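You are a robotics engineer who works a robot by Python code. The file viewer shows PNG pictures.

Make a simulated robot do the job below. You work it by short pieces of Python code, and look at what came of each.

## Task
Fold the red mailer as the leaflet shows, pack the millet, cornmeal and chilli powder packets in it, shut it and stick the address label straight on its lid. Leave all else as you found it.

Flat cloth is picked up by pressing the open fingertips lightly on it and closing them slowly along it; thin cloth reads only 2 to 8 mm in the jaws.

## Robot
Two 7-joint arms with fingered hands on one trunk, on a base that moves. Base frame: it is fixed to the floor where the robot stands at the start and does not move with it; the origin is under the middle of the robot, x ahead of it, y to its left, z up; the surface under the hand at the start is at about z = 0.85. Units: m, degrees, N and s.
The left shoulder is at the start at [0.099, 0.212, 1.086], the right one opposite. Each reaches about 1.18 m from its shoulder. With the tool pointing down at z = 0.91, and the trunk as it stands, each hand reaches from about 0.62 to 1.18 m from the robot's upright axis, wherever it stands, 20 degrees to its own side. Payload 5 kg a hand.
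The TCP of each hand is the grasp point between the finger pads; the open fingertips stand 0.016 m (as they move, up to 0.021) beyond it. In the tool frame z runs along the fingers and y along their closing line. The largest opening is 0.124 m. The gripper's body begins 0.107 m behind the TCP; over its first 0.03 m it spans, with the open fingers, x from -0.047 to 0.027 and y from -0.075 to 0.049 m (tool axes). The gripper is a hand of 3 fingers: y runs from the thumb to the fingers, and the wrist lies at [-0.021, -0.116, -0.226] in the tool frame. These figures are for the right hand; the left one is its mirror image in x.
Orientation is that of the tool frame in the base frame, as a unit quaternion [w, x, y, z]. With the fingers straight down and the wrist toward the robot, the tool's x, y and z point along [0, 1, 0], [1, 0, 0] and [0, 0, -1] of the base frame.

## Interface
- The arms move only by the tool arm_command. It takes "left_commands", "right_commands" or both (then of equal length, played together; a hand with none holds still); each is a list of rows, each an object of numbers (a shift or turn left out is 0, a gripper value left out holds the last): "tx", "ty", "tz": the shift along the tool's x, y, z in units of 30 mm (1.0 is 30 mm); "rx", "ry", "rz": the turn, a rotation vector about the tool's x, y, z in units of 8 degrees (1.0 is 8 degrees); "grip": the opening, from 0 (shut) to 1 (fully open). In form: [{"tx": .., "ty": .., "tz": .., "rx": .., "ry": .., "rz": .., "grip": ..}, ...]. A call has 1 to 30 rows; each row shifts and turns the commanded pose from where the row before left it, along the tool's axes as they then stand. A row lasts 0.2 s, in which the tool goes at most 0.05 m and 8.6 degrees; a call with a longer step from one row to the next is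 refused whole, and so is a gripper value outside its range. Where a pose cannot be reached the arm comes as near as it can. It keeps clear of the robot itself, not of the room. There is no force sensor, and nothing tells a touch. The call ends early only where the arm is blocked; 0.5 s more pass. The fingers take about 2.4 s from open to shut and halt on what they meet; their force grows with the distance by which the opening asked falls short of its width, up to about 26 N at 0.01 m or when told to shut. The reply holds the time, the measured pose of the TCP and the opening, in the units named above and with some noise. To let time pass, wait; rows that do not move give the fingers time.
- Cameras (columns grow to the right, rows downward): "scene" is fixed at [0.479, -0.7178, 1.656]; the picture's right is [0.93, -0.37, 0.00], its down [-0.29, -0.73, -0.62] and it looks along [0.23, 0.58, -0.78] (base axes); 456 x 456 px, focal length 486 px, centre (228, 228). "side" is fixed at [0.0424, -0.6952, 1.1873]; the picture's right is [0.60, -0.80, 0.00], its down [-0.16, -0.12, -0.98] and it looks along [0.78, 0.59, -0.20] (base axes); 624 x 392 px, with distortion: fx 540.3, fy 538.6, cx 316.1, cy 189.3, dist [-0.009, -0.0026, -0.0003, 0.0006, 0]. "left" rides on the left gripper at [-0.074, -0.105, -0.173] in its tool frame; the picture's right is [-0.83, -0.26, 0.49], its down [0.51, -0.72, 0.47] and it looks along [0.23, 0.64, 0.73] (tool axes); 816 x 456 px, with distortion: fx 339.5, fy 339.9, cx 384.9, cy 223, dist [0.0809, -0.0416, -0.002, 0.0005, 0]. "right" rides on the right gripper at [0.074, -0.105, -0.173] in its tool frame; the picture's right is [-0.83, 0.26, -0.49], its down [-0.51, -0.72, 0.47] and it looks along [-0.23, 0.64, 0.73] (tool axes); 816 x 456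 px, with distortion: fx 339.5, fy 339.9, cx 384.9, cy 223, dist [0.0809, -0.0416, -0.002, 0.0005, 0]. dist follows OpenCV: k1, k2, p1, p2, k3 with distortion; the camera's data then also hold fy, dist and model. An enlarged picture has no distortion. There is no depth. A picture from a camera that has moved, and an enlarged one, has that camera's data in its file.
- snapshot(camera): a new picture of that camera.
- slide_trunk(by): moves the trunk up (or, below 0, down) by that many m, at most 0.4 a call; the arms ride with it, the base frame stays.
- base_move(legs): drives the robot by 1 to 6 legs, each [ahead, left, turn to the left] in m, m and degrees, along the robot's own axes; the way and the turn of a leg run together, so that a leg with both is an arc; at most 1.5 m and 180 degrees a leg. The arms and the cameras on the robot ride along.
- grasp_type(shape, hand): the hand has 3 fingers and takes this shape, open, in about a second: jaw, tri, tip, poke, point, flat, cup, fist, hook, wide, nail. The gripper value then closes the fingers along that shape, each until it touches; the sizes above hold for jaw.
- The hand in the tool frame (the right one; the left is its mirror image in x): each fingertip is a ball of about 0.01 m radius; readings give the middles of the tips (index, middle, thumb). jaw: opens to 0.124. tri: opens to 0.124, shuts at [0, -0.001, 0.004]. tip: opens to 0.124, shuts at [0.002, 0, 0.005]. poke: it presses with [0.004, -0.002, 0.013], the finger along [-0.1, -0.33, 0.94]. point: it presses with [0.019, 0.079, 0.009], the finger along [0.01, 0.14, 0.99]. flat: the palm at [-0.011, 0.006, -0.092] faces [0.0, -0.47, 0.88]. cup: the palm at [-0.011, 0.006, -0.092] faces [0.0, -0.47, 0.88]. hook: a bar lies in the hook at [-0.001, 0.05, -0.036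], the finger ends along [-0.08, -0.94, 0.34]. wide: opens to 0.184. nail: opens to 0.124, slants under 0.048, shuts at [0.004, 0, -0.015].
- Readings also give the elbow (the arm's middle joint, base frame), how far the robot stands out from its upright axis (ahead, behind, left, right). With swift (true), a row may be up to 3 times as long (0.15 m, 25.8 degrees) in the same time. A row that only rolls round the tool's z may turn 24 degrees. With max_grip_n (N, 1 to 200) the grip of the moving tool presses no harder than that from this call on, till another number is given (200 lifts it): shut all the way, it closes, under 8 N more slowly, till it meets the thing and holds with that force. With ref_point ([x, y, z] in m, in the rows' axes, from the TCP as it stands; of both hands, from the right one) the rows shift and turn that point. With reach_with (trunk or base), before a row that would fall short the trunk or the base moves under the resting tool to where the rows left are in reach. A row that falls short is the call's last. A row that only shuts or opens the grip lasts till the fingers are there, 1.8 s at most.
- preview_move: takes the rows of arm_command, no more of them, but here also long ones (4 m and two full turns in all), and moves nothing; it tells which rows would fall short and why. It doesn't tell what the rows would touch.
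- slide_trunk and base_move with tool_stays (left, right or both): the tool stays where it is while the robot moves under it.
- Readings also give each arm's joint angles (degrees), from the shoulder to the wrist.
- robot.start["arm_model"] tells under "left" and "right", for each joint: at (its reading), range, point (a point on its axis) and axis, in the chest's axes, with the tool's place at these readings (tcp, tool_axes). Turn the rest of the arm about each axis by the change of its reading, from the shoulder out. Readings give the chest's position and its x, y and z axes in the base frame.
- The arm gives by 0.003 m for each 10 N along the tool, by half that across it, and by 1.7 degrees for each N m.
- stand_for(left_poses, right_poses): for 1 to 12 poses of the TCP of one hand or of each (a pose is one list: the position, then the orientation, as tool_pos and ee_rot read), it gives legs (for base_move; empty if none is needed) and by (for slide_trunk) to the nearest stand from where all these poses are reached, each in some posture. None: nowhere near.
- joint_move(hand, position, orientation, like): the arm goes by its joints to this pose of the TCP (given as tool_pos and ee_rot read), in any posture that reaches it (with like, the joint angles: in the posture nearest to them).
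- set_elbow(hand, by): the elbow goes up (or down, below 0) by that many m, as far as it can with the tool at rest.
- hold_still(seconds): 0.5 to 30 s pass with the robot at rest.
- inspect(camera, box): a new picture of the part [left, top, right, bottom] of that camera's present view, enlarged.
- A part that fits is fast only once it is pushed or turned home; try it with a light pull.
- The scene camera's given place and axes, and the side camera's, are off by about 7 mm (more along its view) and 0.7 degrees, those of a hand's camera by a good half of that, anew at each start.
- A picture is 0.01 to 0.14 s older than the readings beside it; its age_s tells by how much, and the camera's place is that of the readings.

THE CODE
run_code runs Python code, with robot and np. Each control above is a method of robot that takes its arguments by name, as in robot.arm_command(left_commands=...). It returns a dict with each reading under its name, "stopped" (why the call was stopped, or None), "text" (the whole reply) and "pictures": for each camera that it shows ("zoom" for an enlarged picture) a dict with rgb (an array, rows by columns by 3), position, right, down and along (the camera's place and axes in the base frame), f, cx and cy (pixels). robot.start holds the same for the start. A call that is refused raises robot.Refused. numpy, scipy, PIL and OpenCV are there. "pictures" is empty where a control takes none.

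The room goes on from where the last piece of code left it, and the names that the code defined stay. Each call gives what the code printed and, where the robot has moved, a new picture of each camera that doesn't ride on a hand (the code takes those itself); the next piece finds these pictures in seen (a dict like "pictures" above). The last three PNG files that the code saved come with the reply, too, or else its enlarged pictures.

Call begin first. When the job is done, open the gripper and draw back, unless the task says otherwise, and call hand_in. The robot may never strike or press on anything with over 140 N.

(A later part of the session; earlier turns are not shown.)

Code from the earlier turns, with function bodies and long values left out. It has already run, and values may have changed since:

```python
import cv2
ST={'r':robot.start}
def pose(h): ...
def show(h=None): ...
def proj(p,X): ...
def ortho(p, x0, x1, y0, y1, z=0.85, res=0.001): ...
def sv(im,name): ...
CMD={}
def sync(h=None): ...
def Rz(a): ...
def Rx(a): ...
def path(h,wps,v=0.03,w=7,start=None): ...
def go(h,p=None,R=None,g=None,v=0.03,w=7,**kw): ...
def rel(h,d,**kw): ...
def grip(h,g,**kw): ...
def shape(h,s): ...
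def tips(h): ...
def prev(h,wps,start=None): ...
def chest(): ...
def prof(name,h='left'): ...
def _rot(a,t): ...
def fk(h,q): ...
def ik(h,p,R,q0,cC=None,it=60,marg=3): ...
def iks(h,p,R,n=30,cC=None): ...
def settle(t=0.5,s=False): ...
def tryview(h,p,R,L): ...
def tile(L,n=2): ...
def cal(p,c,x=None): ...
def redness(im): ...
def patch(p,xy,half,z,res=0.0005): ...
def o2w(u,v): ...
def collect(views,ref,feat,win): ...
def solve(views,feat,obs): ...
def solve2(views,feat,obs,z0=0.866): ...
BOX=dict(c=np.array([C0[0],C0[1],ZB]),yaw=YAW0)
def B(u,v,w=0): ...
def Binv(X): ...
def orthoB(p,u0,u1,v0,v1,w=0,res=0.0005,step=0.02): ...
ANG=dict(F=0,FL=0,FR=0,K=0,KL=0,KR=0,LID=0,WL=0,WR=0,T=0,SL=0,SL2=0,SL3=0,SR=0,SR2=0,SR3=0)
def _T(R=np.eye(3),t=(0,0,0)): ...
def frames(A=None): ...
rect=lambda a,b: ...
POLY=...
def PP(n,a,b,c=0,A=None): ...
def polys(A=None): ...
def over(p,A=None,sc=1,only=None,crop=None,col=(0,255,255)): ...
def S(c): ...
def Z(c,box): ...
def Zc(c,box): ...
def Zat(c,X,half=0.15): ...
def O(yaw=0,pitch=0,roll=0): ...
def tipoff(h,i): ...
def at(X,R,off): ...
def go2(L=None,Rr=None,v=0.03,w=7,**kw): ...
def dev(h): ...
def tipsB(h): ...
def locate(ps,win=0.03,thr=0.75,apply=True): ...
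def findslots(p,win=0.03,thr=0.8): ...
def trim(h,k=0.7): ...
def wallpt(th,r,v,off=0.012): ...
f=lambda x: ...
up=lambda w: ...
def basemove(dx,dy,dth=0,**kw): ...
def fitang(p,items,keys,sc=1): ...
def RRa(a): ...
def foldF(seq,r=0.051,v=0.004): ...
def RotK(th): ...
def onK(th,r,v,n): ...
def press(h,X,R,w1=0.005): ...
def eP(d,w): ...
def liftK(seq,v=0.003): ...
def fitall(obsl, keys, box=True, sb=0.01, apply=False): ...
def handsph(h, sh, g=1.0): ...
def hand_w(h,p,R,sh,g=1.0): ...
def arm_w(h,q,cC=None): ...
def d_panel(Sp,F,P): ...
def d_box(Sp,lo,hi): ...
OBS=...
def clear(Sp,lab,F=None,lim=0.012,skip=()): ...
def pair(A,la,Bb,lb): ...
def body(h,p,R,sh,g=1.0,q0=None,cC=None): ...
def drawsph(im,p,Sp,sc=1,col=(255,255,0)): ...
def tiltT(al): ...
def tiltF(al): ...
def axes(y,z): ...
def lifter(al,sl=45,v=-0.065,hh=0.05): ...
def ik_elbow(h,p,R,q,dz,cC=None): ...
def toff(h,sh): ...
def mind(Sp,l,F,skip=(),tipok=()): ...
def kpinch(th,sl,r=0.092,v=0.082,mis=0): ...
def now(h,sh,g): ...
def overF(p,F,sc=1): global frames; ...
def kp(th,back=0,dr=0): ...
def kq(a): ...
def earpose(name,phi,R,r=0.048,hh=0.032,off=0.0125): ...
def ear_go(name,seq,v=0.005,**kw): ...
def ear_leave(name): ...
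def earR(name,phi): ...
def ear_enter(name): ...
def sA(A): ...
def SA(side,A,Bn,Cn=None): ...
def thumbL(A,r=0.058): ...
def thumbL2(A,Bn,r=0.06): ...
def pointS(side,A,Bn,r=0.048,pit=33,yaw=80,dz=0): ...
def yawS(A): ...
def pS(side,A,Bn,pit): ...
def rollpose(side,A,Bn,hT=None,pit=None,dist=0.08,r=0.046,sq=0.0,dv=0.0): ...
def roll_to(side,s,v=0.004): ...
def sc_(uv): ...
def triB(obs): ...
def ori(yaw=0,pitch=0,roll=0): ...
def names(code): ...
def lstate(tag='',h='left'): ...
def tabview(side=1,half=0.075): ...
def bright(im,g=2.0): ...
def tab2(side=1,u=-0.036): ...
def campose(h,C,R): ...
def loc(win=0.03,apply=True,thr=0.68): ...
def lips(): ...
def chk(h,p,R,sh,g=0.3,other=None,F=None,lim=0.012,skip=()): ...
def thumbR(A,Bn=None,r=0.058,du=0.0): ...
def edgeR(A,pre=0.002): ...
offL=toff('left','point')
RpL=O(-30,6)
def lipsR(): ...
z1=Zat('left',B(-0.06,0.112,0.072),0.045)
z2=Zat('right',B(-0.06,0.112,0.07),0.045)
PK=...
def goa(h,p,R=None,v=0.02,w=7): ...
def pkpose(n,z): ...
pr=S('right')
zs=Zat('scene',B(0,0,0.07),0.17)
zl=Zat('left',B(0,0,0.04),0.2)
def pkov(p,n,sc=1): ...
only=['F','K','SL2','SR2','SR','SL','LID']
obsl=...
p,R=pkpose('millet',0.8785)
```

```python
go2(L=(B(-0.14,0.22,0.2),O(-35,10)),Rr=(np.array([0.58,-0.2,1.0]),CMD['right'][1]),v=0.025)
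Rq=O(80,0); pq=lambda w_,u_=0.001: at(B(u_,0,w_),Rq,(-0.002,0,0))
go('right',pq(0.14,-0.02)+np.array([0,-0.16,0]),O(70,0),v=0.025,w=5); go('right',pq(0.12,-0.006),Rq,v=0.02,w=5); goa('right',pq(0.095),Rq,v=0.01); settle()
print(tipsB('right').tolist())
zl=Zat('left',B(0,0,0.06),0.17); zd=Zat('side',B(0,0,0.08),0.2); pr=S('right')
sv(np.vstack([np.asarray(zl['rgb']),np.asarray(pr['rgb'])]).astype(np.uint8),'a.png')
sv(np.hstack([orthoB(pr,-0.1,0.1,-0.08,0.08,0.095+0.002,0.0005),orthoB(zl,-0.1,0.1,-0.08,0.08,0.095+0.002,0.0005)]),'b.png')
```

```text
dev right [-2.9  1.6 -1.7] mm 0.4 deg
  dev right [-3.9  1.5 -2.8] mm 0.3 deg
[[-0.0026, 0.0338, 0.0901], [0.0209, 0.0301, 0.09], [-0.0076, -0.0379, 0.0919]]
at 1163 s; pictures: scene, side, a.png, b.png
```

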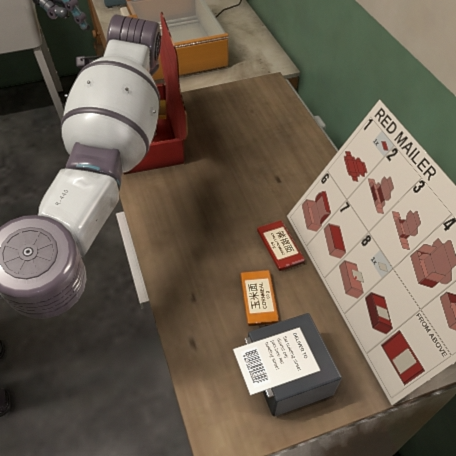

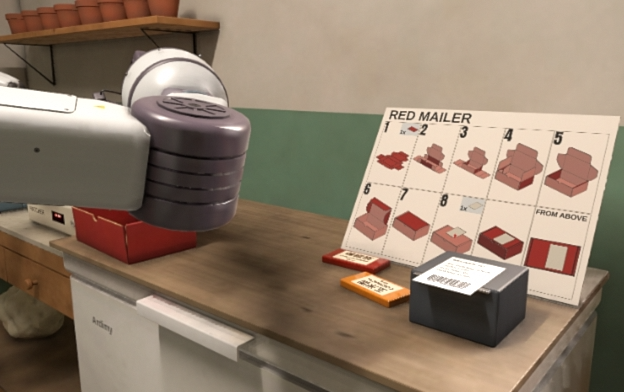

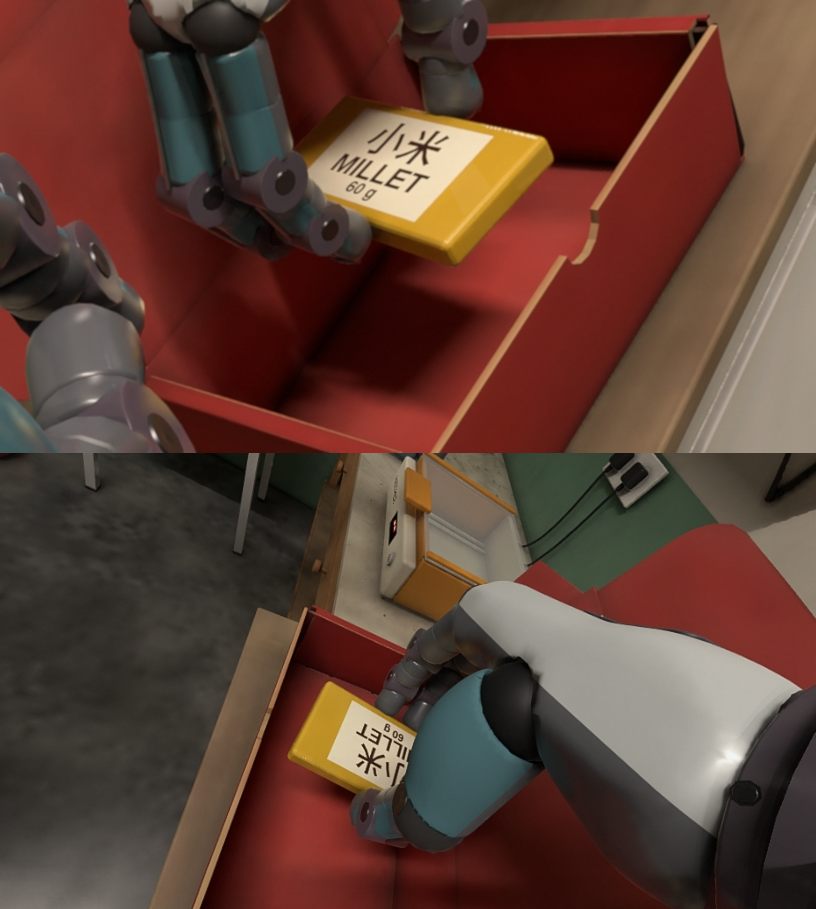

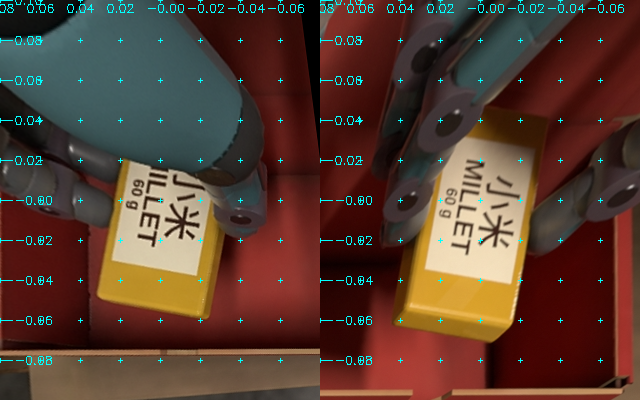

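```python
go('right',pq(0.03),v=0.012); go('right',pq(0.0145),v=0.004); settle(); print(tipsB('right').tolist(),dev('right'))
grip('right',0.56); settle(); go('right',pq(0.12),v=0.015); settle()
pr=S('right'); im1=np.asarray(pr['rgb'])
go('right',pq(0.15,-0.02)+np.array([0,-0.16,0]),O(65,0),v=0.03)
p,R=pkpose('corn',0.93); print(chk('right',*pkpose('corn',0.878),'jaw',0.65,lim=0.03))
go('right',np.array([0.66,-0.2,1.03]),ori(20,0),v=0.035); grip('right',0.66); go('right',p+up(0.06),R,v=0.025); goa('right',p,R); settle(); print(dev('right'))
sv(np.vstack([im1,pkov(S('right'),'corn')]).astype(np.uint8),'a.png'); show()
```

```text
dev right [-0.1 -3.   0.4] mm 0.3 deg
[[-0.0024, 0.0317, 0.0102], [0.0211, 0.028, 0.0101], [-0.0075, -0.04, 0.012]] [-0.1 -3.1  0.4]
[True, [101.0, 69.0, -73.0, 95.0, 56.0, -61.0, 48.0], {'table': ('mdT', 1), 'disp': ('md0', 27), 'millet': ('th2', 20), 'corn': ('mdT', -9), 'chilli': ('ix1', 18)}]
  dev right [ 2.6 -1.7  3. ] mm 0.6 deg
  dev right [3.5 1.1 3.8] mm 0.3 deg
  dev right [3.6 0.6 0.9] mm 0.5 deg
[-0.   0.1  1.7]
left p [0.5292 0.434  1.0658] y [ 0.73 -0.66  0.18] z [ 0.12 -0.12 -0.98] open 0.0 point J [82.9, 69.9, -33.6, 126.2, 85.5, -66.4, 8.0] elb [0.1428, 0.8431, 1.0911]
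right p [ 0.7115 -0.3113  0.9317] y [ 0.96 -0.26 -0.  ] z [-0.   -0.01 -1.  ] open 0.0813 jaw J [105.6, 69.6, -73.0, 96.0, 59.0, -65.9, 46.0] elb [0.1839, -0.4604, 1.1406]
t 1180.5 base [-0.1008, 0.1885, 0.5] trunk [-0.375, 0.188]
at 1180 s; pictures: scene, side, a.png
```

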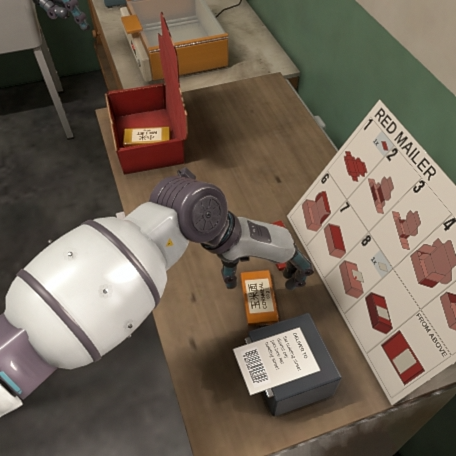

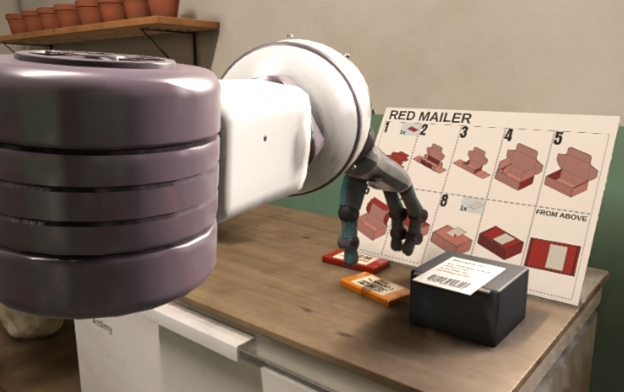

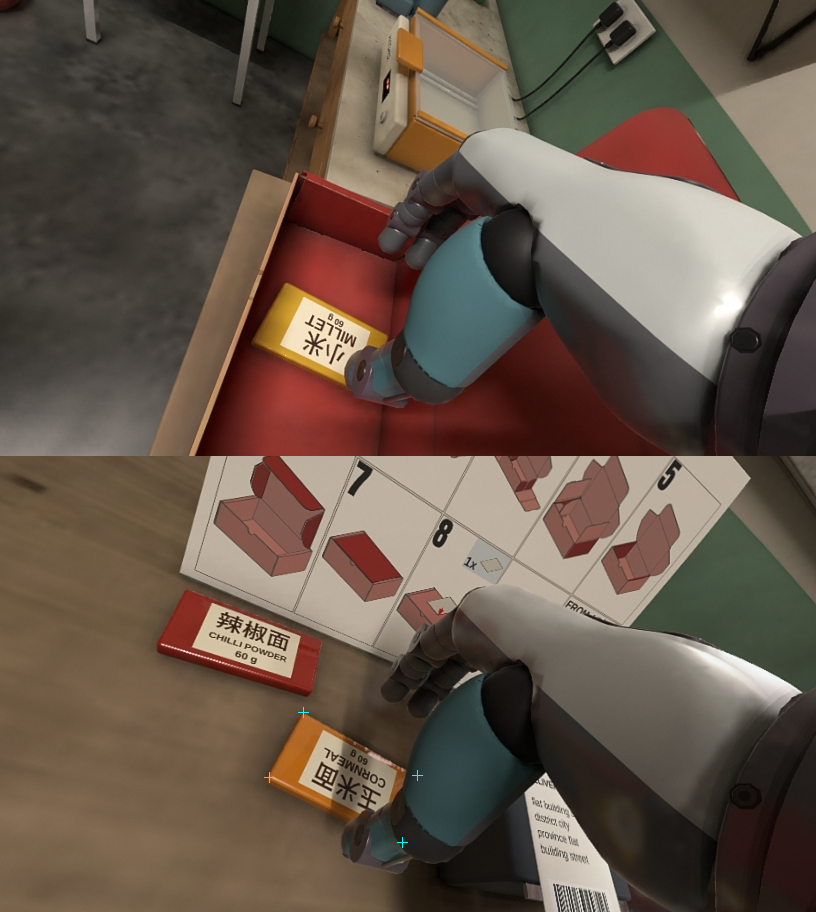

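```python
OBS.pop('millet',None)
p,R=pkpose('corn',0.8765); go('right',p,R,v=0.008); settle(); print(tips('right').round(4).tolist(),dev('right')); zpick=np.mean([pose('right')[0][2]])
grip('right',0.0,max_grip_n=10); settle(1.0); print(ST['r']['right_opening'],ST['r']['right_fingertips'],dev('right')); zpick=(zpick+pose('right')[0][2])/2
go('right',p+up(0.03),v=0.006); go('right',p+up(0.12),v=0.02); settle(); print(ST['r']['right_opening'],zpick)
im1=np.asarray(S('right')['rgb'])
if 0.04<ST['r']['right_opening']<0.06:
    go('right',np.array([0.62,-0.15,1.01]),ori(30,0),v=0.025,w=5)
    go('right',pq(0.14,-0.02)+np.array([0,-0.16,0]),O(70,0),v=0.025,w=5); go('right',pq(0.12,-0.006),Rq,v=0.02,w=5); goa('right',pq(0.095)+np.array([0,-0.003,0]),Rq,v=0.01); settle()
    print(tipsB('right').tolist()); pr=S('right')
    sv(np.vstack([im1,np.asarray(pr['rgb'])]).astype(np.uint8),'a.png'); sv(np.hstack([orthoB(pr,-0.1,0.1,-0.08,0.08,0.095+0.001,0.0005),orthoB(pr,-0.1,0.1,-0.08,0.08,0.014,0.0005)]),'b.png')
```

```text
dev right [-1.  -2.   1.3] mm 0.5 deg
[[0.7607, -0.3195, 0.8733], [0.7544, -0.3417, 0.8738], [0.6597, -0.2995, 0.8747]] [-1.2 -2.   1.3]
0.0498 [[0.0087, 0.0345, 0.0047], [-0.0161, 0.033, 0.0049], [0.0, -0.0376, 0.004]] [-1.  -2.   1.6]
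  dev right [-2.  -2.1  0.8] mm 0.3 deg
0.0484 0.87795
  dev right [-3.6 -0.7 -0.1] mm 0.5 deg
  dev right [-3.4 -0.9 -0.2] mm 0.3 deg
[[-0.0026, 0.031, 0.0909], [0.0218, 0.0263, 0.0905], [-0.0064, -0.0407, 0.0916]]
at 1199 s; pictures: scene, side, a.png, b.png
```

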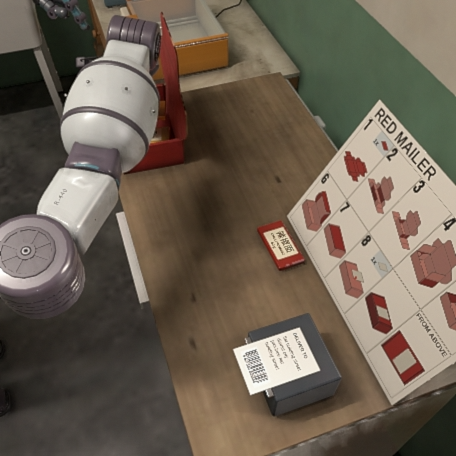

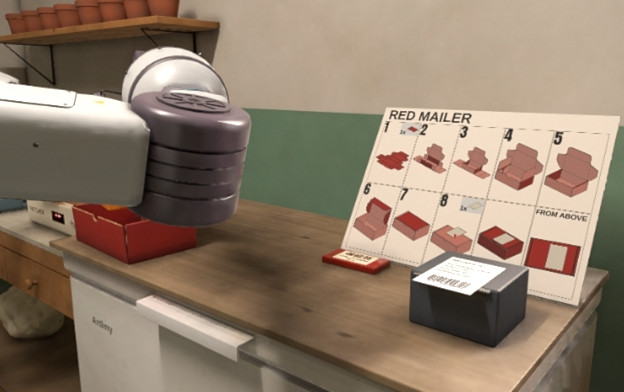

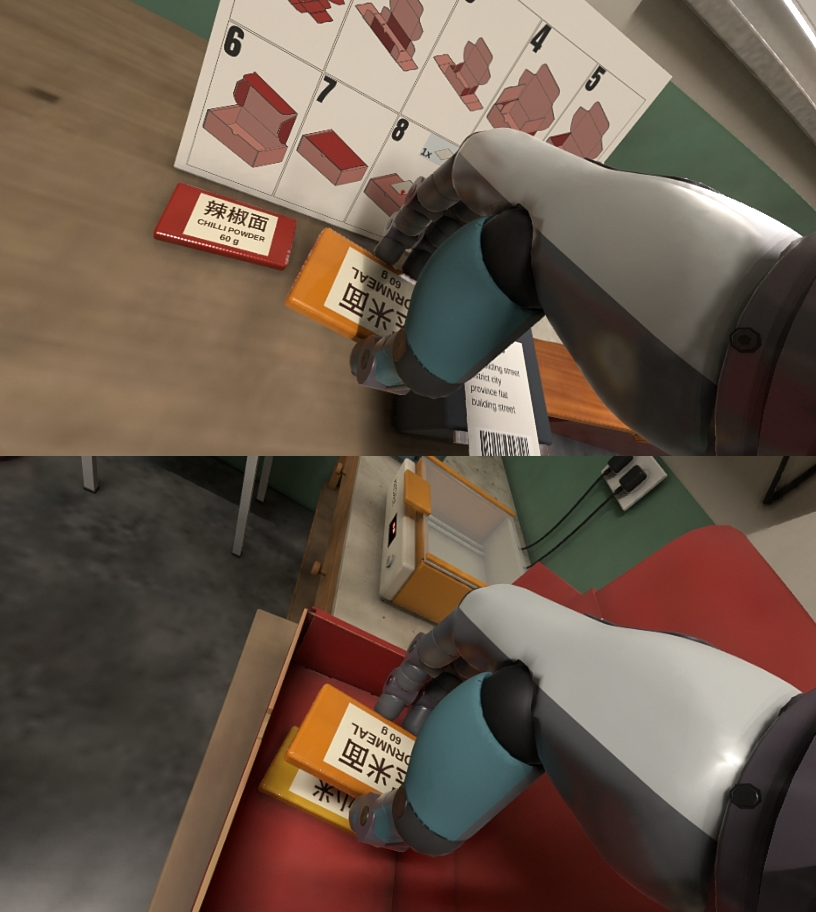

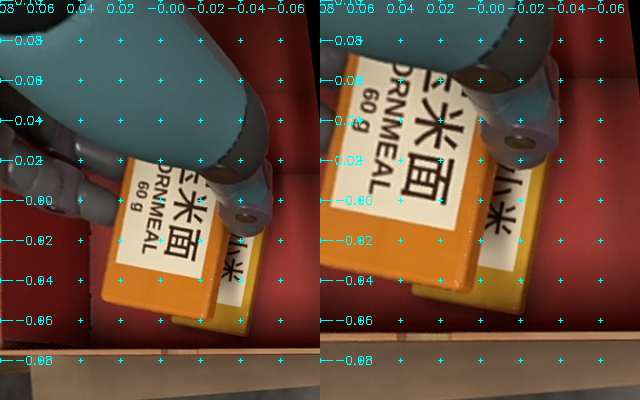

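```python
dd=np.array([0.002,0.002,0]); go('right',pq(0.045)+dd,v=0.012); go('right',pq(0.0295)+dd,v=0.004); settle(); print(tipsB('right').tolist(),dev('right'))
grip('right',0.58); settle(); go('right',pq(0.12)+dd,v=0.012); settle(); OBS.pop('corn',None)
im1=np.asarray(S('right')['rgb'])
go('right',pq(0.15,-0.02)+np.array([0,-0.16,0]),O(75,0),v=0.03)
p,R=pkpose('chilli',0.93); print(chk('right',*pkpose('chilli',0.878),'jaw',1.0,lim=0.04)); print(chk('right',p,R,'jaw',1.0,lim=0.04))
print(prev('right',[(p+up(0.05),R),(p,R),(pkpose('chilli',0.878))]))
sv(im1.astype(np.uint8),'a.png')
```

```text
dev right [ 1.8 -2.7 -0.6] mm 0.2 deg
[[-0.0012, 0.0359, 0.0241], [0.0232, 0.0312, 0.0237], [-0.005, -0.0357, 0.0248]] [ 0.7 -1.2 -0.8]
[True, [108.0, 37.0, -68.0, 37.0, 109.0, -92.0, -91.0], {'table': ('mdT', 1), 'chilli': ('thT', -8), 'leaflet': ('mdT', 26)}]
[True, [112.0, 38.0, -67.0, 39.0, 109.0, -95.0, -88.0], {'chilli': ('mdT', 36)}]
every row is in reach
right fingertips at the last pose, as now bent (base frame): [[0.793, -0.173, 0.875], [0.817, -0.174, 0.875], [0.802, -0.266, 0.876]]
at 1208 s; pictures: scene, side, a.png
```

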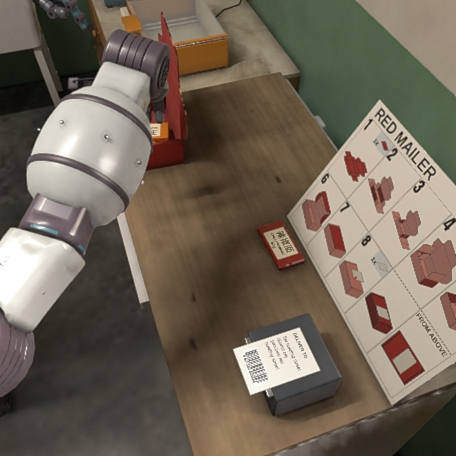

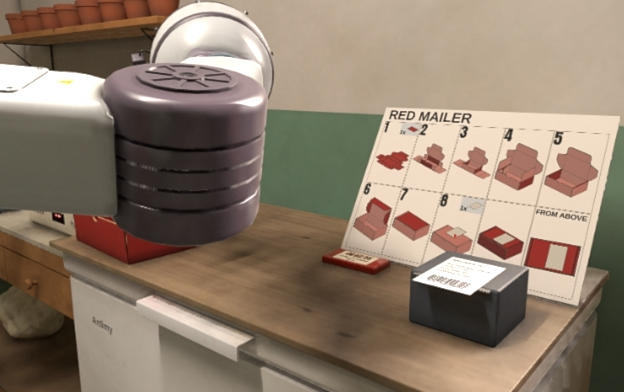

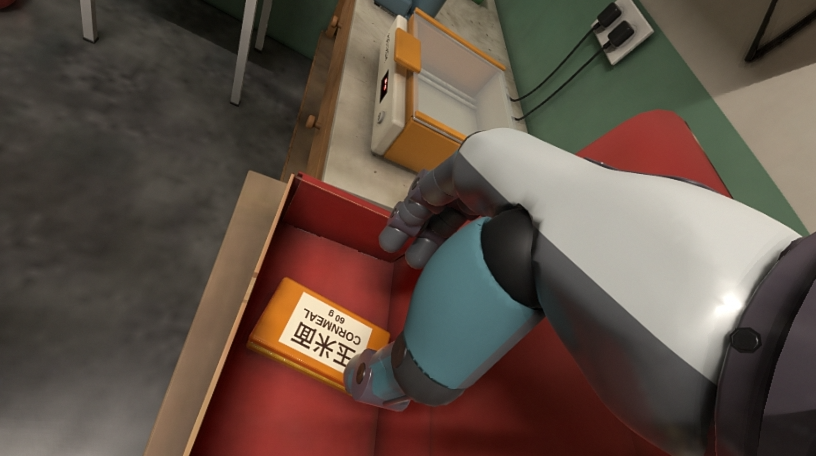

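```python
grip('right',1.0); p,R=pkpose('chilli',0.915); p=p+np.array([-0.002,0,0])
go('right',np.array([0.72,-0.15,1.03]),ori(85,0),v=0.03); go('right',p+up(0.07),R,v=0.02); goa('right',p,R,v=0.012); settle(); print(dev('right'),tips('right').round(4).tolist())
sv(pkov(S('right'),'chilli'),'a.png'); sv(np.asarray(Zat('side',p+up(0.02),0.15)['rgb']).astype(np.uint8),'b.png')
```

```text
dev right [ 4.1 -1.5  0.4] mm 0.3 deg
  dev right [ 3.1 -0.6  2.2] mm 0.3 deg
  dev right [ 2.9 -1.   2.6] mm 0.1 deg
  dev right [-2.1  0.6 -1.3] mm 0.2 deg
[-1.9  0.9 -1.2] [[0.7867, -0.1469, 0.9098], [0.8109, -0.1469, 0.9082], [0.7962, -0.2904, 0.9119]]
at 1221 s; pictures: scene, side, a.png, b.png
```

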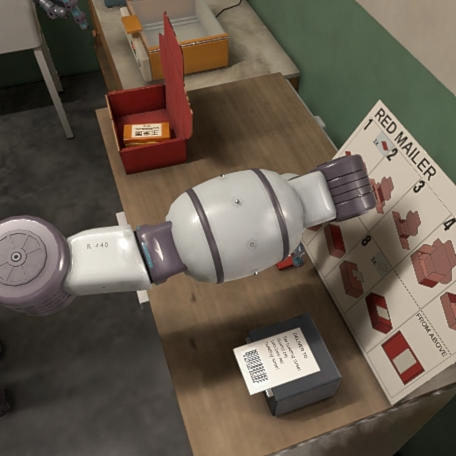

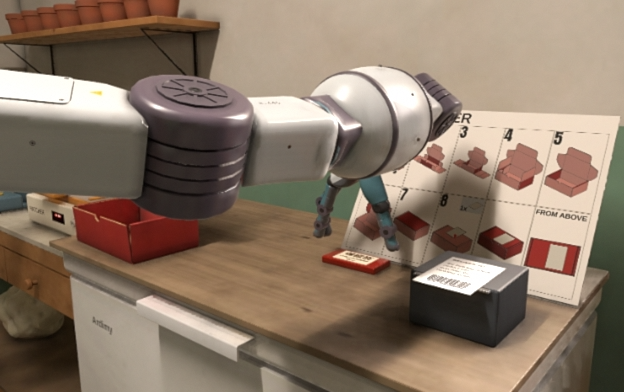

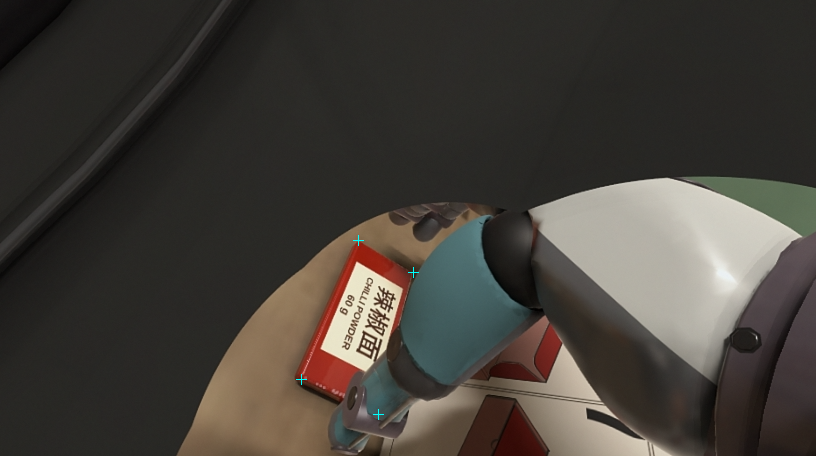

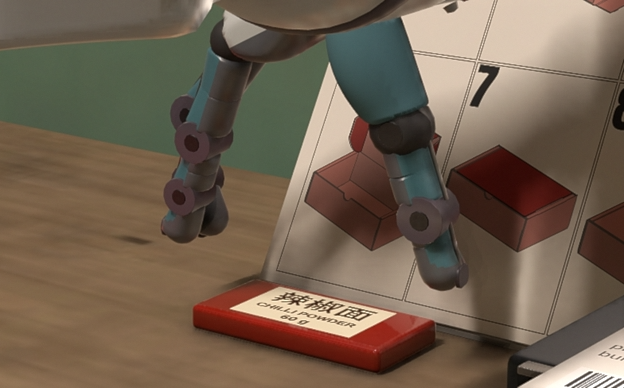

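```python
p,R=pkpose('chilli',0.8795); go('right',p,R,v=0.007); settle(); print(tips('right').round(4).tolist(),dev('right')); zpick=pose('right')[0][2]
grip('right',0.0,max_grip_n=10); settle(1.0); print(ST['r']['right_opening'],ST['r']['right_fingertips'],dev('right')); zpick=(zpick+pose('right')[0][2])/2
go('right',p+np.array([-0.008,0,0.03]),v=0.005); settle(); print(ST['r']['right_opening'],zpick)
sv(np.asarray(Zat('side',p+up(0.03),0.15)['rgb']).astype(np.uint8),'b.png')
if 0.095<ST['r']['right_opening']<0.112:
    go('right',np.array([0.74,-0.18,0.96]),v=0.015); go('right',np.array([0.63,-0.14,0.98]),ori(75,0),v=0.02,w=4); settle(); print(ST['r']['right_opening'])
zs=Zat('scene',B(0,0,0.07),0.17); zl=Zat('left',B(0,0,0.04),0.2)
sv(over(zs,None,sc=2,only=only),'a.png'); sv(over(zl,None,only=only),'c.png')
```

```text
[[0.7916, -0.149, 0.876], [0.8158, -0.149, 0.8744], [0.8011, -0.2925, 0.8781]] [ 1.  -1.2  0.5]
0.1027 [[0.0092, 0.0625, 0.0037], [-0.0154, 0.0635, 0.0051], [0.0003, -0.0617, 0.0033]] [ 1.  -1.2  0.6]
0.1039 0.88005
  dev right [ 0.3  0.  -2.8] mm 0.4 deg
0.1038
at 1233 s; pictures: scene, side, b.png, a.png, c.png
```

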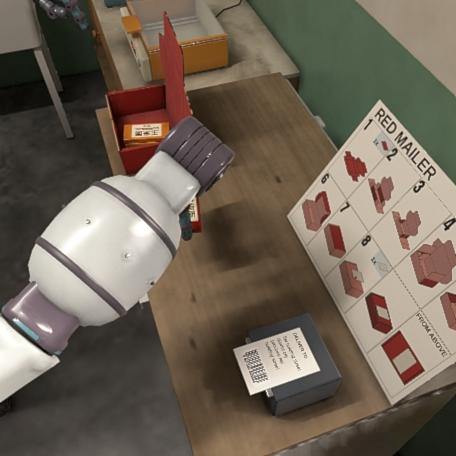

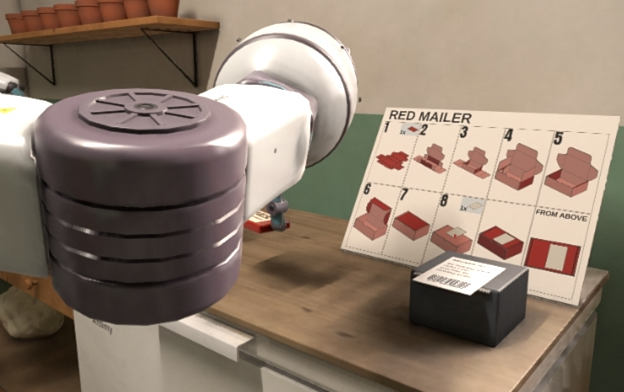

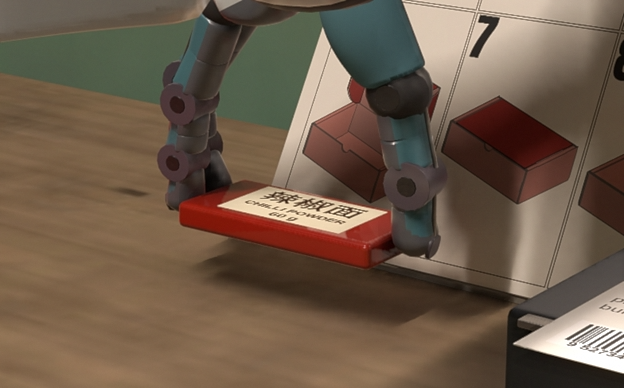

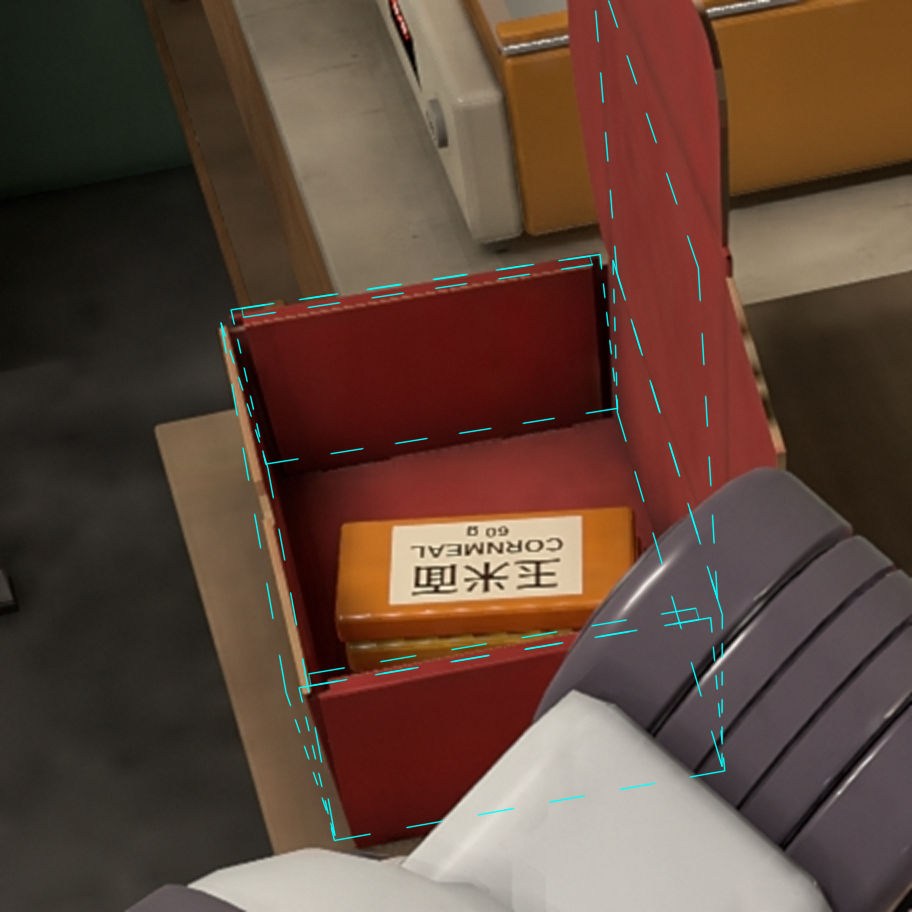

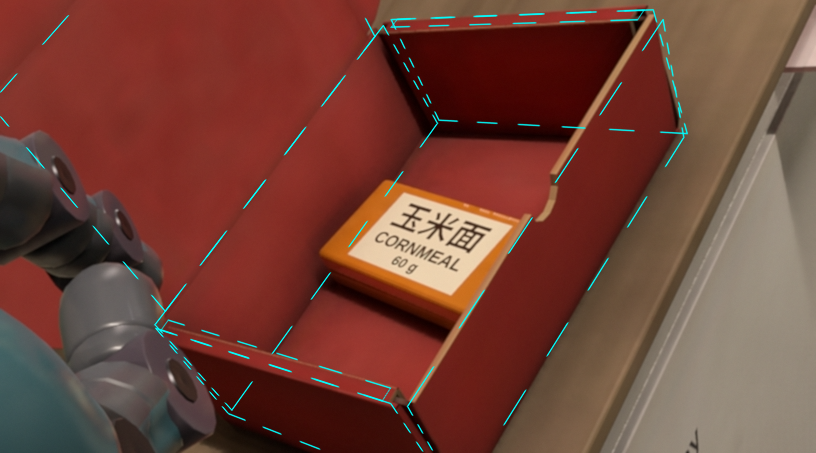

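```python
BOX['c']=B(0.0032,-0.0005); BOX['yaw']+=1.6
Rq=O(80,0); pq=lambda w_,u_=0.001: at(B(u_,0,w_),Rq,(-0.002,0,0))
print(chk('right',pq(0.045,-0.002),Rq,'jaw',1.0,lim=0.025))
go('right',pq(0.13,-0.035)+np.array([0,-0.16,0]),O(72,0),v=0.02,w=5); go('right',pq(0.11,-0.012),Rq,v=0.02,w=5); goa('right',pq(0.075,-0.002),Rq,v=0.008); settle()
print(tipsB('right').tolist(),ST['r']['right_opening']); zl=Zat('left',B(0,0,0.05),0.15); im1=np.asarray(zl['rgb'])
go('right',pq(0.0445,-0.002),v=0.004); settle(); print(tipsB('right').tolist(),dev('right'))
im2=np.asarray(Zat('left',B(0,0,0.05),0.15)['rgb']); sv(np.vstack([im1,im2]).astype(np.uint8),'a.png')
```

```text
[True, [104.0, 37.0, -71.0, 99.0, 87.0, -64.0, -16.0], {'FL': ('ixT', 22), 'FR': ('thT', 24), 'KL': ('md1', 18), 'T': ('J6', 17), 'SL': ('md1', 21), 'SL2': ('md1', 14), 'SR2': ('th1', 22), 'SL3': ('md1', 12), 'SR3': ('thT', 18)}]
  dev right [-2.7 -1.  -2.5] mm 0.4 deg
  dev right [-1.7  1.3 -4. ] mm 0.5 deg
  dev right [-0.6 -0.9 -3.7] mm 0.4 deg
[[-0.0016, 0.0617, 0.07], [0.0229, 0.0597, 0.0707], [-0.0142, -0.0619, 0.0726]] 0.1027
[[-0.0016, 0.062, 0.0411], [0.0228, 0.06, 0.0418], [-0.0142, -0.0616, 0.0437]] [ 0.3 -0.3  2.1]
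at 1244 s; pictures: scene, side, a.png
```

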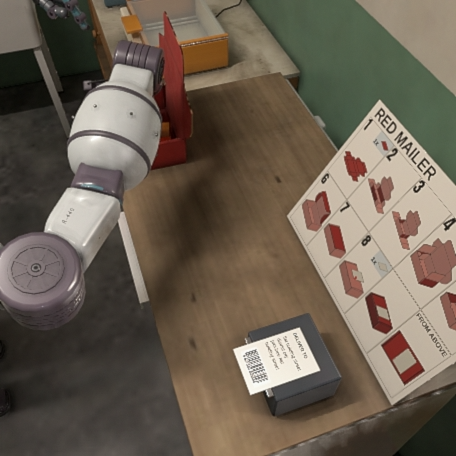

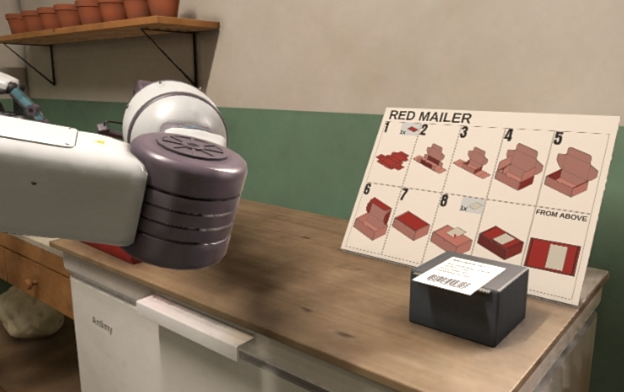

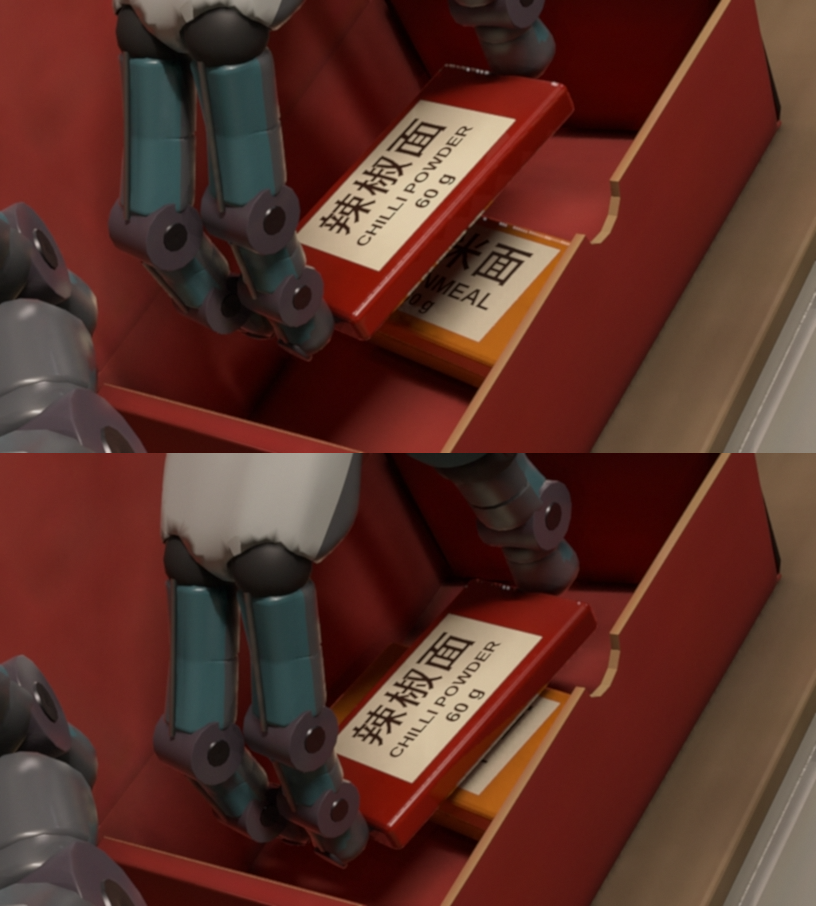

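```python
go('right',pq(0.043,-0.002),v=0.002); grip('right',1.0); settle(); go('right',pq(0.11,-0.008),v=0.01); OBS.pop('chilli',None)
go('right',pq(0.15,-0.07)+np.array([0,-0.05,0]),O(65,0),v=0.025); grip('right',0.3); go('right',B(-0.12,-0.26,0.17),O(45,10),v=0.03); settle(); sync()
zs=Zat('scene',B(0,0,0.1),0.2); zl=Zat('left',B(0,0,0.06),0.22); zr=Zat('right',B(0,0,0.1),0.3)
sv(over(zs,None,sc=2),'a.png'); sv(np.vstack([over(zl,None,only=only),over(zr,None)]),'b.png')
lf=Zc('side',[345,185,600,305]); sv(cv2.resize(np.asarray(lf['rgb']).astype(np.uint8),None,fx=1.6,fy=1.6,interpolation=cv2.INTER_CUBIC),'c.png')
print({k_:POLY[k_].tolist() for k_ in ['K','LID','T','WL','WR','F']})
```

```text
dev right [-2.4  0.9 -0.6] mm 0.4 deg
{'K': [[0.0, -0.1045], [0.0705, -0.1045], [0.0705, 0.1045], [0.0, 0.1045]], 'LID': [[0.0, -0.096], [0.133, -0.096], [0.133, 0.096], [0.0, 0.096]], 'T': [[0.0, -0.092], [0.052, -0.092], [0.062, -0.086], [0.066, -0.075], [0.066, 0.075], [0.062, 0.086], [0.052, 0.092], [0.0, 0.092]], 'WL': [[0.0, -0.001], [0.021, -0.008], [0.041, -0.025], [0.0625, -0.058], [0.0625, -0.105], [0.0, -0.127]], 'WR': [[0.0, 0.001], [0.021, 0.008], [0.041, 0.025], [0.0625, 0.058], [0.0625, 0.105], [0.0, 0.127]], 'F': [[0.0, -0.1045], [0.069, -0.1045], [0.069, 0.1045], [0.0, 0.1045]]}
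at 1255 s; pictures: scene, side, a.png, b.png, c.png
```

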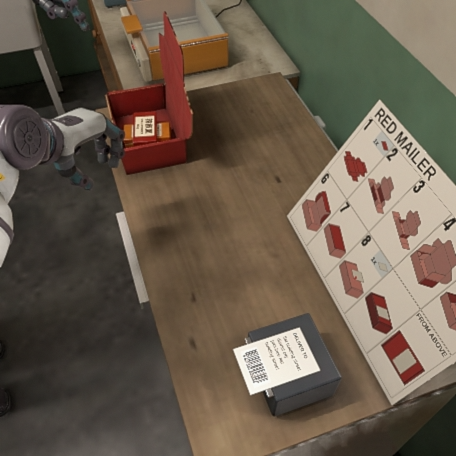

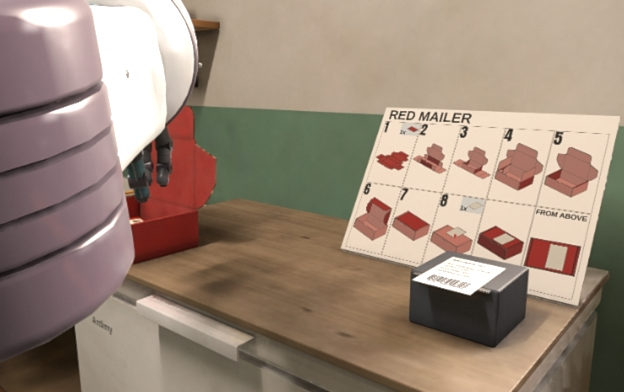

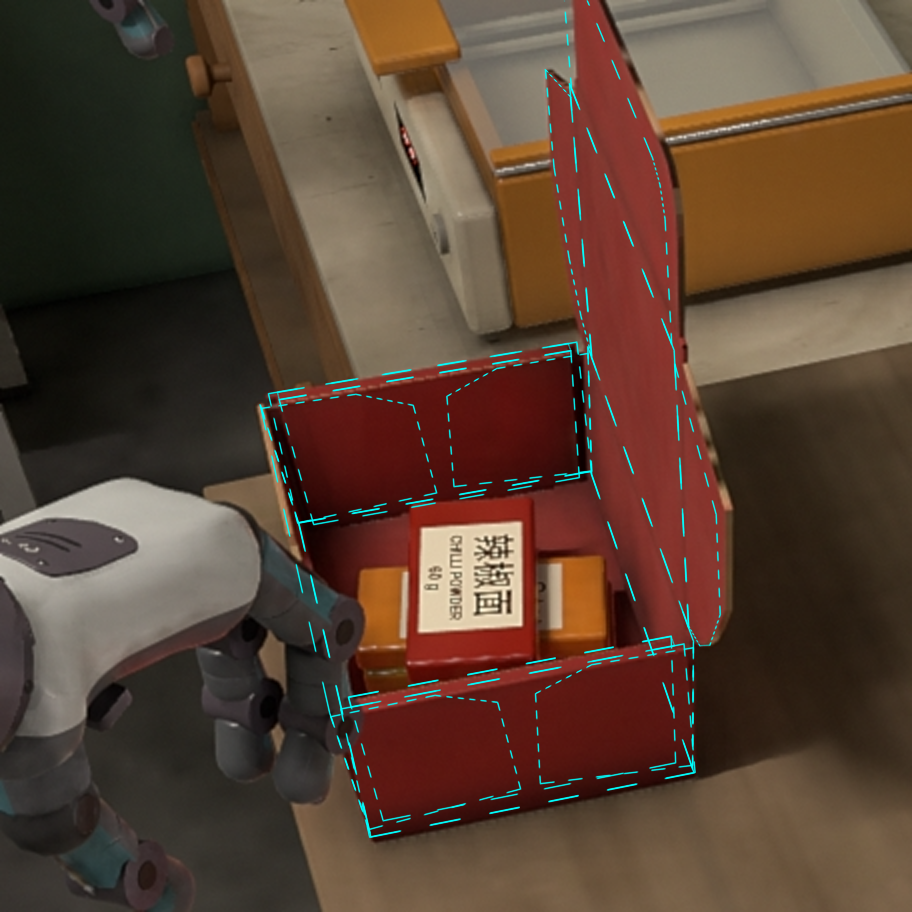

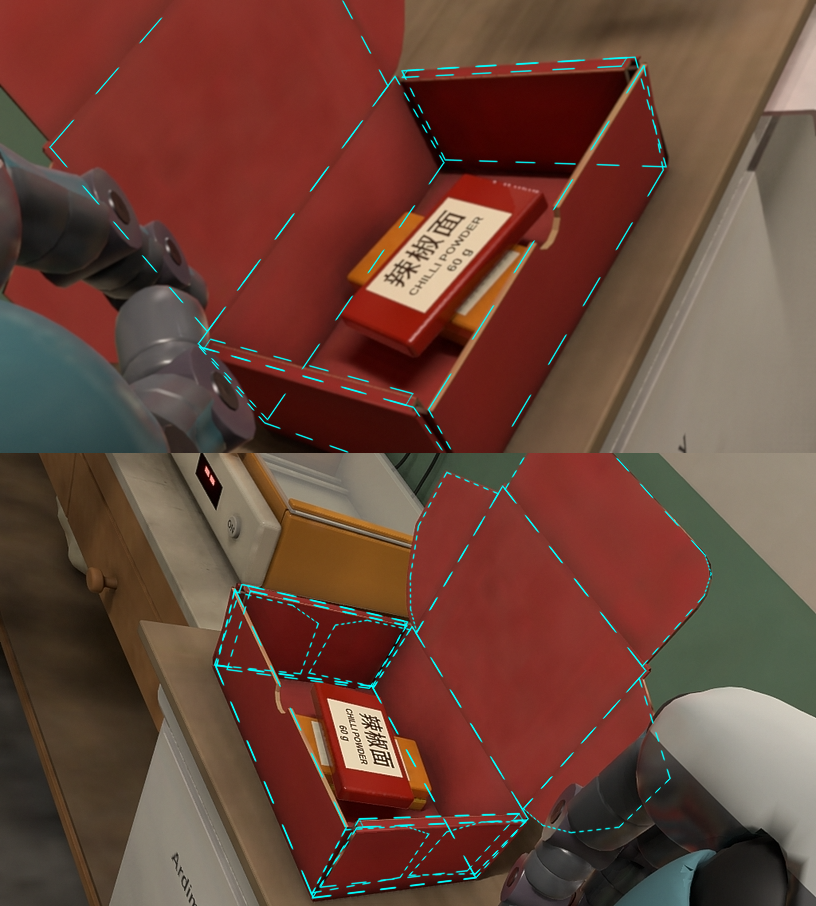

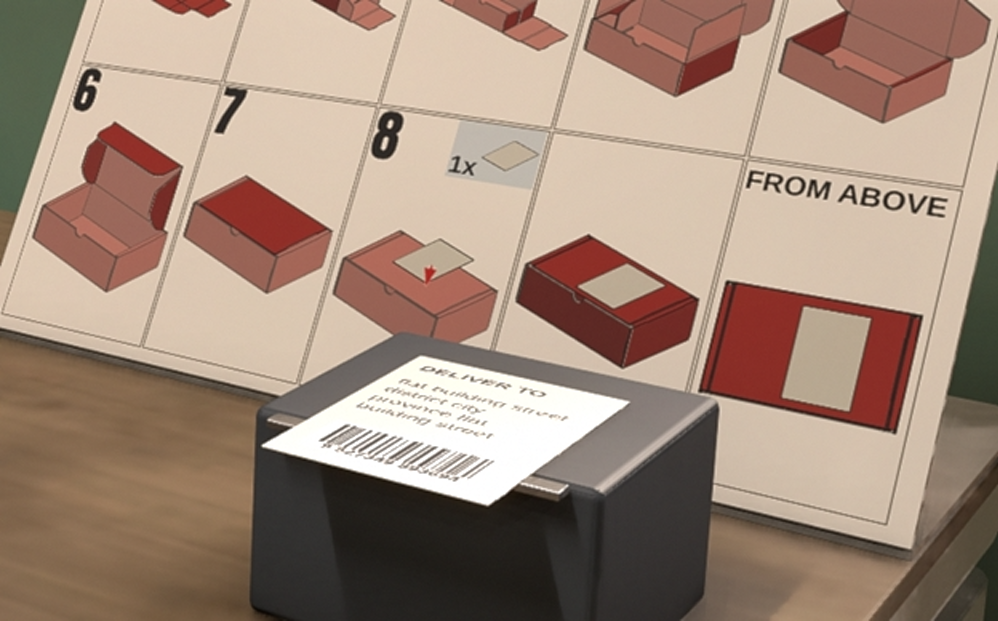

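```python
ANG.update({'K':86,'LID':1.5}); BOX['c']=B(0.001,-0.0005)
OBS['stack']=(tuple(B(-0.03,-0.055,0)),tuple(B(0.03,0.055,0.043)))
for yaw in [-90,-82,-72,-62]:
  for u_ in [-0.01,-0.025]:
    print(yaw,u_,chk('left',B(u_,0.0,0.013),O(yaw,0),'jaw',1.0,F=frames({'T':65}),lim=0.02,skip=('floor','table','stack')))
```

```text
-90 -0.01 [True, [91.0, 30.0, -55.0, 91.0, 89.0, -81.0, -44.0], {'FR': ('md1', 16), 'KR': ('md1', 12), 'LID': ('J6', 12), 'T': ('J6', -21), 'WL': ('J6', 12), 'SR': ('md1', 17), 'SR2': ('md0', 12), 'SL3': ('thT', 17), 'SR3': ('md1', 8)}]
-90 -0.025 [True, [91.0, 31.0, -55.0, 94.0, 89.0, -81.0, -43.0], {'FR': ('md1', 13), 'KR': ('md1', 16), 'T': ('J6', -16), 'SR': ('md1', 17), 'SR2': ('md0', 12), 'SL3': ('thT', 17), 'SR3': ('md1', 8)}]
-82 -0.01 [True, [90.0, 31.0, -55.0, 95.0, 85.0, -78.0, -35.0], {'KR': ('md1', 16), 'T': ('J6', -13), 'SR': ('md1', 20), 'SR2': ('md0', 15), 'SL3': ('thT', 18), 'SR3': ('md1', 11)}]
-82 -0.025 [True, [89.0, 32.0, -54.0, 97.0, 85.0, -78.0, -34.0], {'F': ('th0', 17), 'FR': ('md1', 17), 'KR': ('md1', 16), 'T': ('J6', -5), 'SR': ('md1', 20), 'SR2': ('md0', 15), 'SL3': ('thT', 18), 'SR3': ('md1', 11)}]
-72 -0.01 [True, [89.0, 32.0, -54.0, 98.0, 79.0, -75.0, -24.0], {'T': ('J6', -2), 'SR3': ('md1', 17)}]
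-72 -0.025 [True, [88.0, 33.0, -54.0, 101.0, 79.0, -75.0, -23.0], {'F': ('th1', 8), 'T': ('J6', 9), 'SR3': ('md1', 17)}]
-62 -0.01 [True, [88.0, 33.0, -54.0, 102.0, 73.0, -73.0, -12.0], {'F': ('th1', 14), 'K': ('md1', 19), 'T': ('J6', 10)}]
-62 -0.025 [True, [87.0, 34.0, -54.0, 104.0, 72.0, -73.0, -11.0], {'F': ('th1', -1)}]
at 1255 s; pictures: none, as the robot has not moved
```

```python
def lidpinch(a=0.085,v=0.083,sl=28,back=0,A=None):
    F=frames(A)['LID']; th={**ANG,**(A or {})}; th=th['K']+th['LID']
    R=RotK(th)@axes((0,0,-1),(-np.sin(np.radians(sl)),-np.cos(np.radians(sl)),0))
    return at(PP('LID',a,v,0,A),R,(0,0,0.004))-back*R[:,2],R
def flapT(T,r=0.052,v=0.035,yaw=55,pit=-5,A=None):
    R=O(yaw,pit); return at(PP('T',r,v,-0.011,{**(A or {}),'T':T}),R,toff('right','point')),R
pA,RA=lidpinch(); print(Binv(pA),RA.round(2))
for bk in [0.1,0.05,0]: print(bk,chk('left',*lidpinch(back=bk),'jaw',0.3,lim=0.015))
print(chk('left',pA,RA,'jaw',0.0,F=frames({'T':100}),lim=0.015))
for T in [0,30,60,95]:
    print(T,chk('right',*flapT(T),'point',1,(pA,RA,'jaw',0.0),F=frames({'T':T}),lim=0.015))
print(prev('right',[(flapT(0)[0]+up(0.05),flapT(0)[1])]+[flapT(T) for T in [0,30,60,95]]))
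print(prev('left',[lidpinch(back=0.1),lidpinch()])); show()
```

```text
[0.0782 0.0865 0.1571] [[ 0.01  0.99 -0.11]
 [ 0.47 -0.1  -0.88]
 [-0.88 -0.04 -0.47]]
0.1 [True, [83.0, 46.0, -34.0, 92.0, 96.0, -56.0, 42.0], {}]
0.05 [True, [81.0, 44.0, -35.0, 95.0, 91.0, -54.0, 45.0], {}]
0 [True, [80.0, 41.0, -36.0, 97.0, 86.0, -52.0, 49.0], {}]
[True, [80.0, 41.0, -36.0, 97.0, 86.0, -52.0, 49.0], {'LID': ('ix1', -2), 'WL': ('ix1', -2)}]
0 [True, [118.0, 32.0, -63.0, 90.0, 83.0, -84.0, 6.0], {'T': ('ix1', -3)}, ('ixT', 'ix1', 82)]
30 [True, [118.0, 34.0, -62.0, 95.0, 83.0, -84.0, 10.0], {'T': ('ixT', -1)}, ('ixT', 'ix1', 84)]
60 [True, [116.0, 35.0, -63.0, 99.0, 83.0, -84.0, 12.0], {'T': ('ixT', -1)}, ('ixT', 'th1', 75)]
95 [True, [114.0, 37.0, -63.0, 103.0, 81.0, -82.0, 14.0], {'T': ('ixT', -1)}, ('ixT', 'th2', 61)]
every row is in reach
right fingertips at the last pose, as now bent (base frame): [[0.652, 0.182, 1.078], [0.671, 0.167, 1.078], [0.621, 0.133, 1.085]]
every row is in reach
left fingertips at the last pose, as now bent (base frame): [[0.81, 0.256, 1.035], [0.731, 0.341, 1.043], [0.773, 0.286, 1.056]]
left p [0.5283 0.4334 1.0655] y [ 0.73 -0.66  0.18] z [ 0.13 -0.12 -0.98] open 0.0 point J [82.9, 69.8, -33.3, 126.2, 85.6, -66.6, 8.1] elb [0.142, 0.8404, 1.0892]
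right p [ 0.5004 -0.0514  1.0369] y [0.76 0.63 0.17] z [ 0.14  0.11 -0.98] open 0.0386 jaw J [100.8, 79.4, -59.3, 132.6, 82.5, -54.7, 15.8] elb [0.1019, -0.4875, 1.1585]
t 1255.3 base [-0.1009, 0.1885, 0.5] trunk [-0.375, 0.188]
at 1255 s; pictures: scene, side
```

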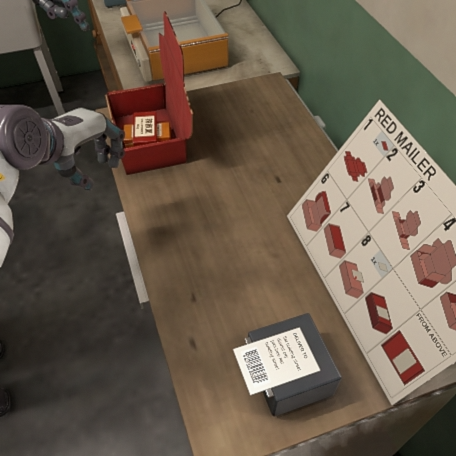

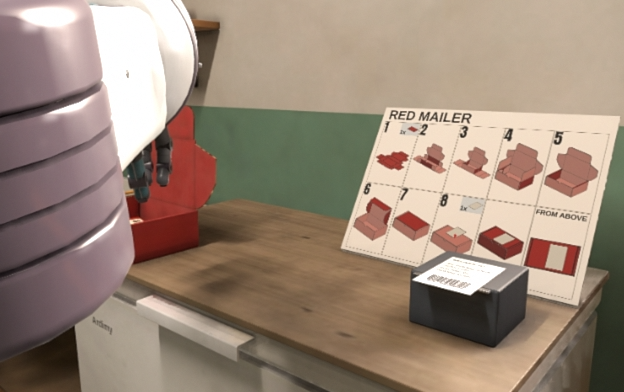

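```python
shape('left','jaw'); grip('left',0.35); sync('left')
p,R=lidpinch(back=0.12); go('left',p+np.array([-0.06,0.02,0.03]),R,v=0.03,w=6); goa('left',p,R,v=0.02)
go('left',*lidpinch(back=0.06),v=0.012); settle()
print(tipsB('left').tolist())
zl=Zat('left',B(0.078,0.11,0.16),0.13); zr=Zat('right',B(0.078,0.05,0.17),0.2); zs=Zat('scene',B(0.05,0.0,0.15),0.2)
sv(np.vstack([over(zl,None),over(zr,None)]),'a.png'); sv(over(zs,None,sc=2),'b.png')
```

```text
dev left [ 2.2 -1.3 -1.8] mm 0.4 deg
  dev left [ 2.3 -2.8 -1.5] mm 0.5 deg
  dev left [-0.2  2.6 -0.6] mm 0.4 deg
[[0.1106, 0.1316, 0.1885], [0.1104, 0.1435, 0.1675], [0.0463, 0.1378, 0.183]]
at 1266 s; pictures: scene, side, a.png, b.png
```

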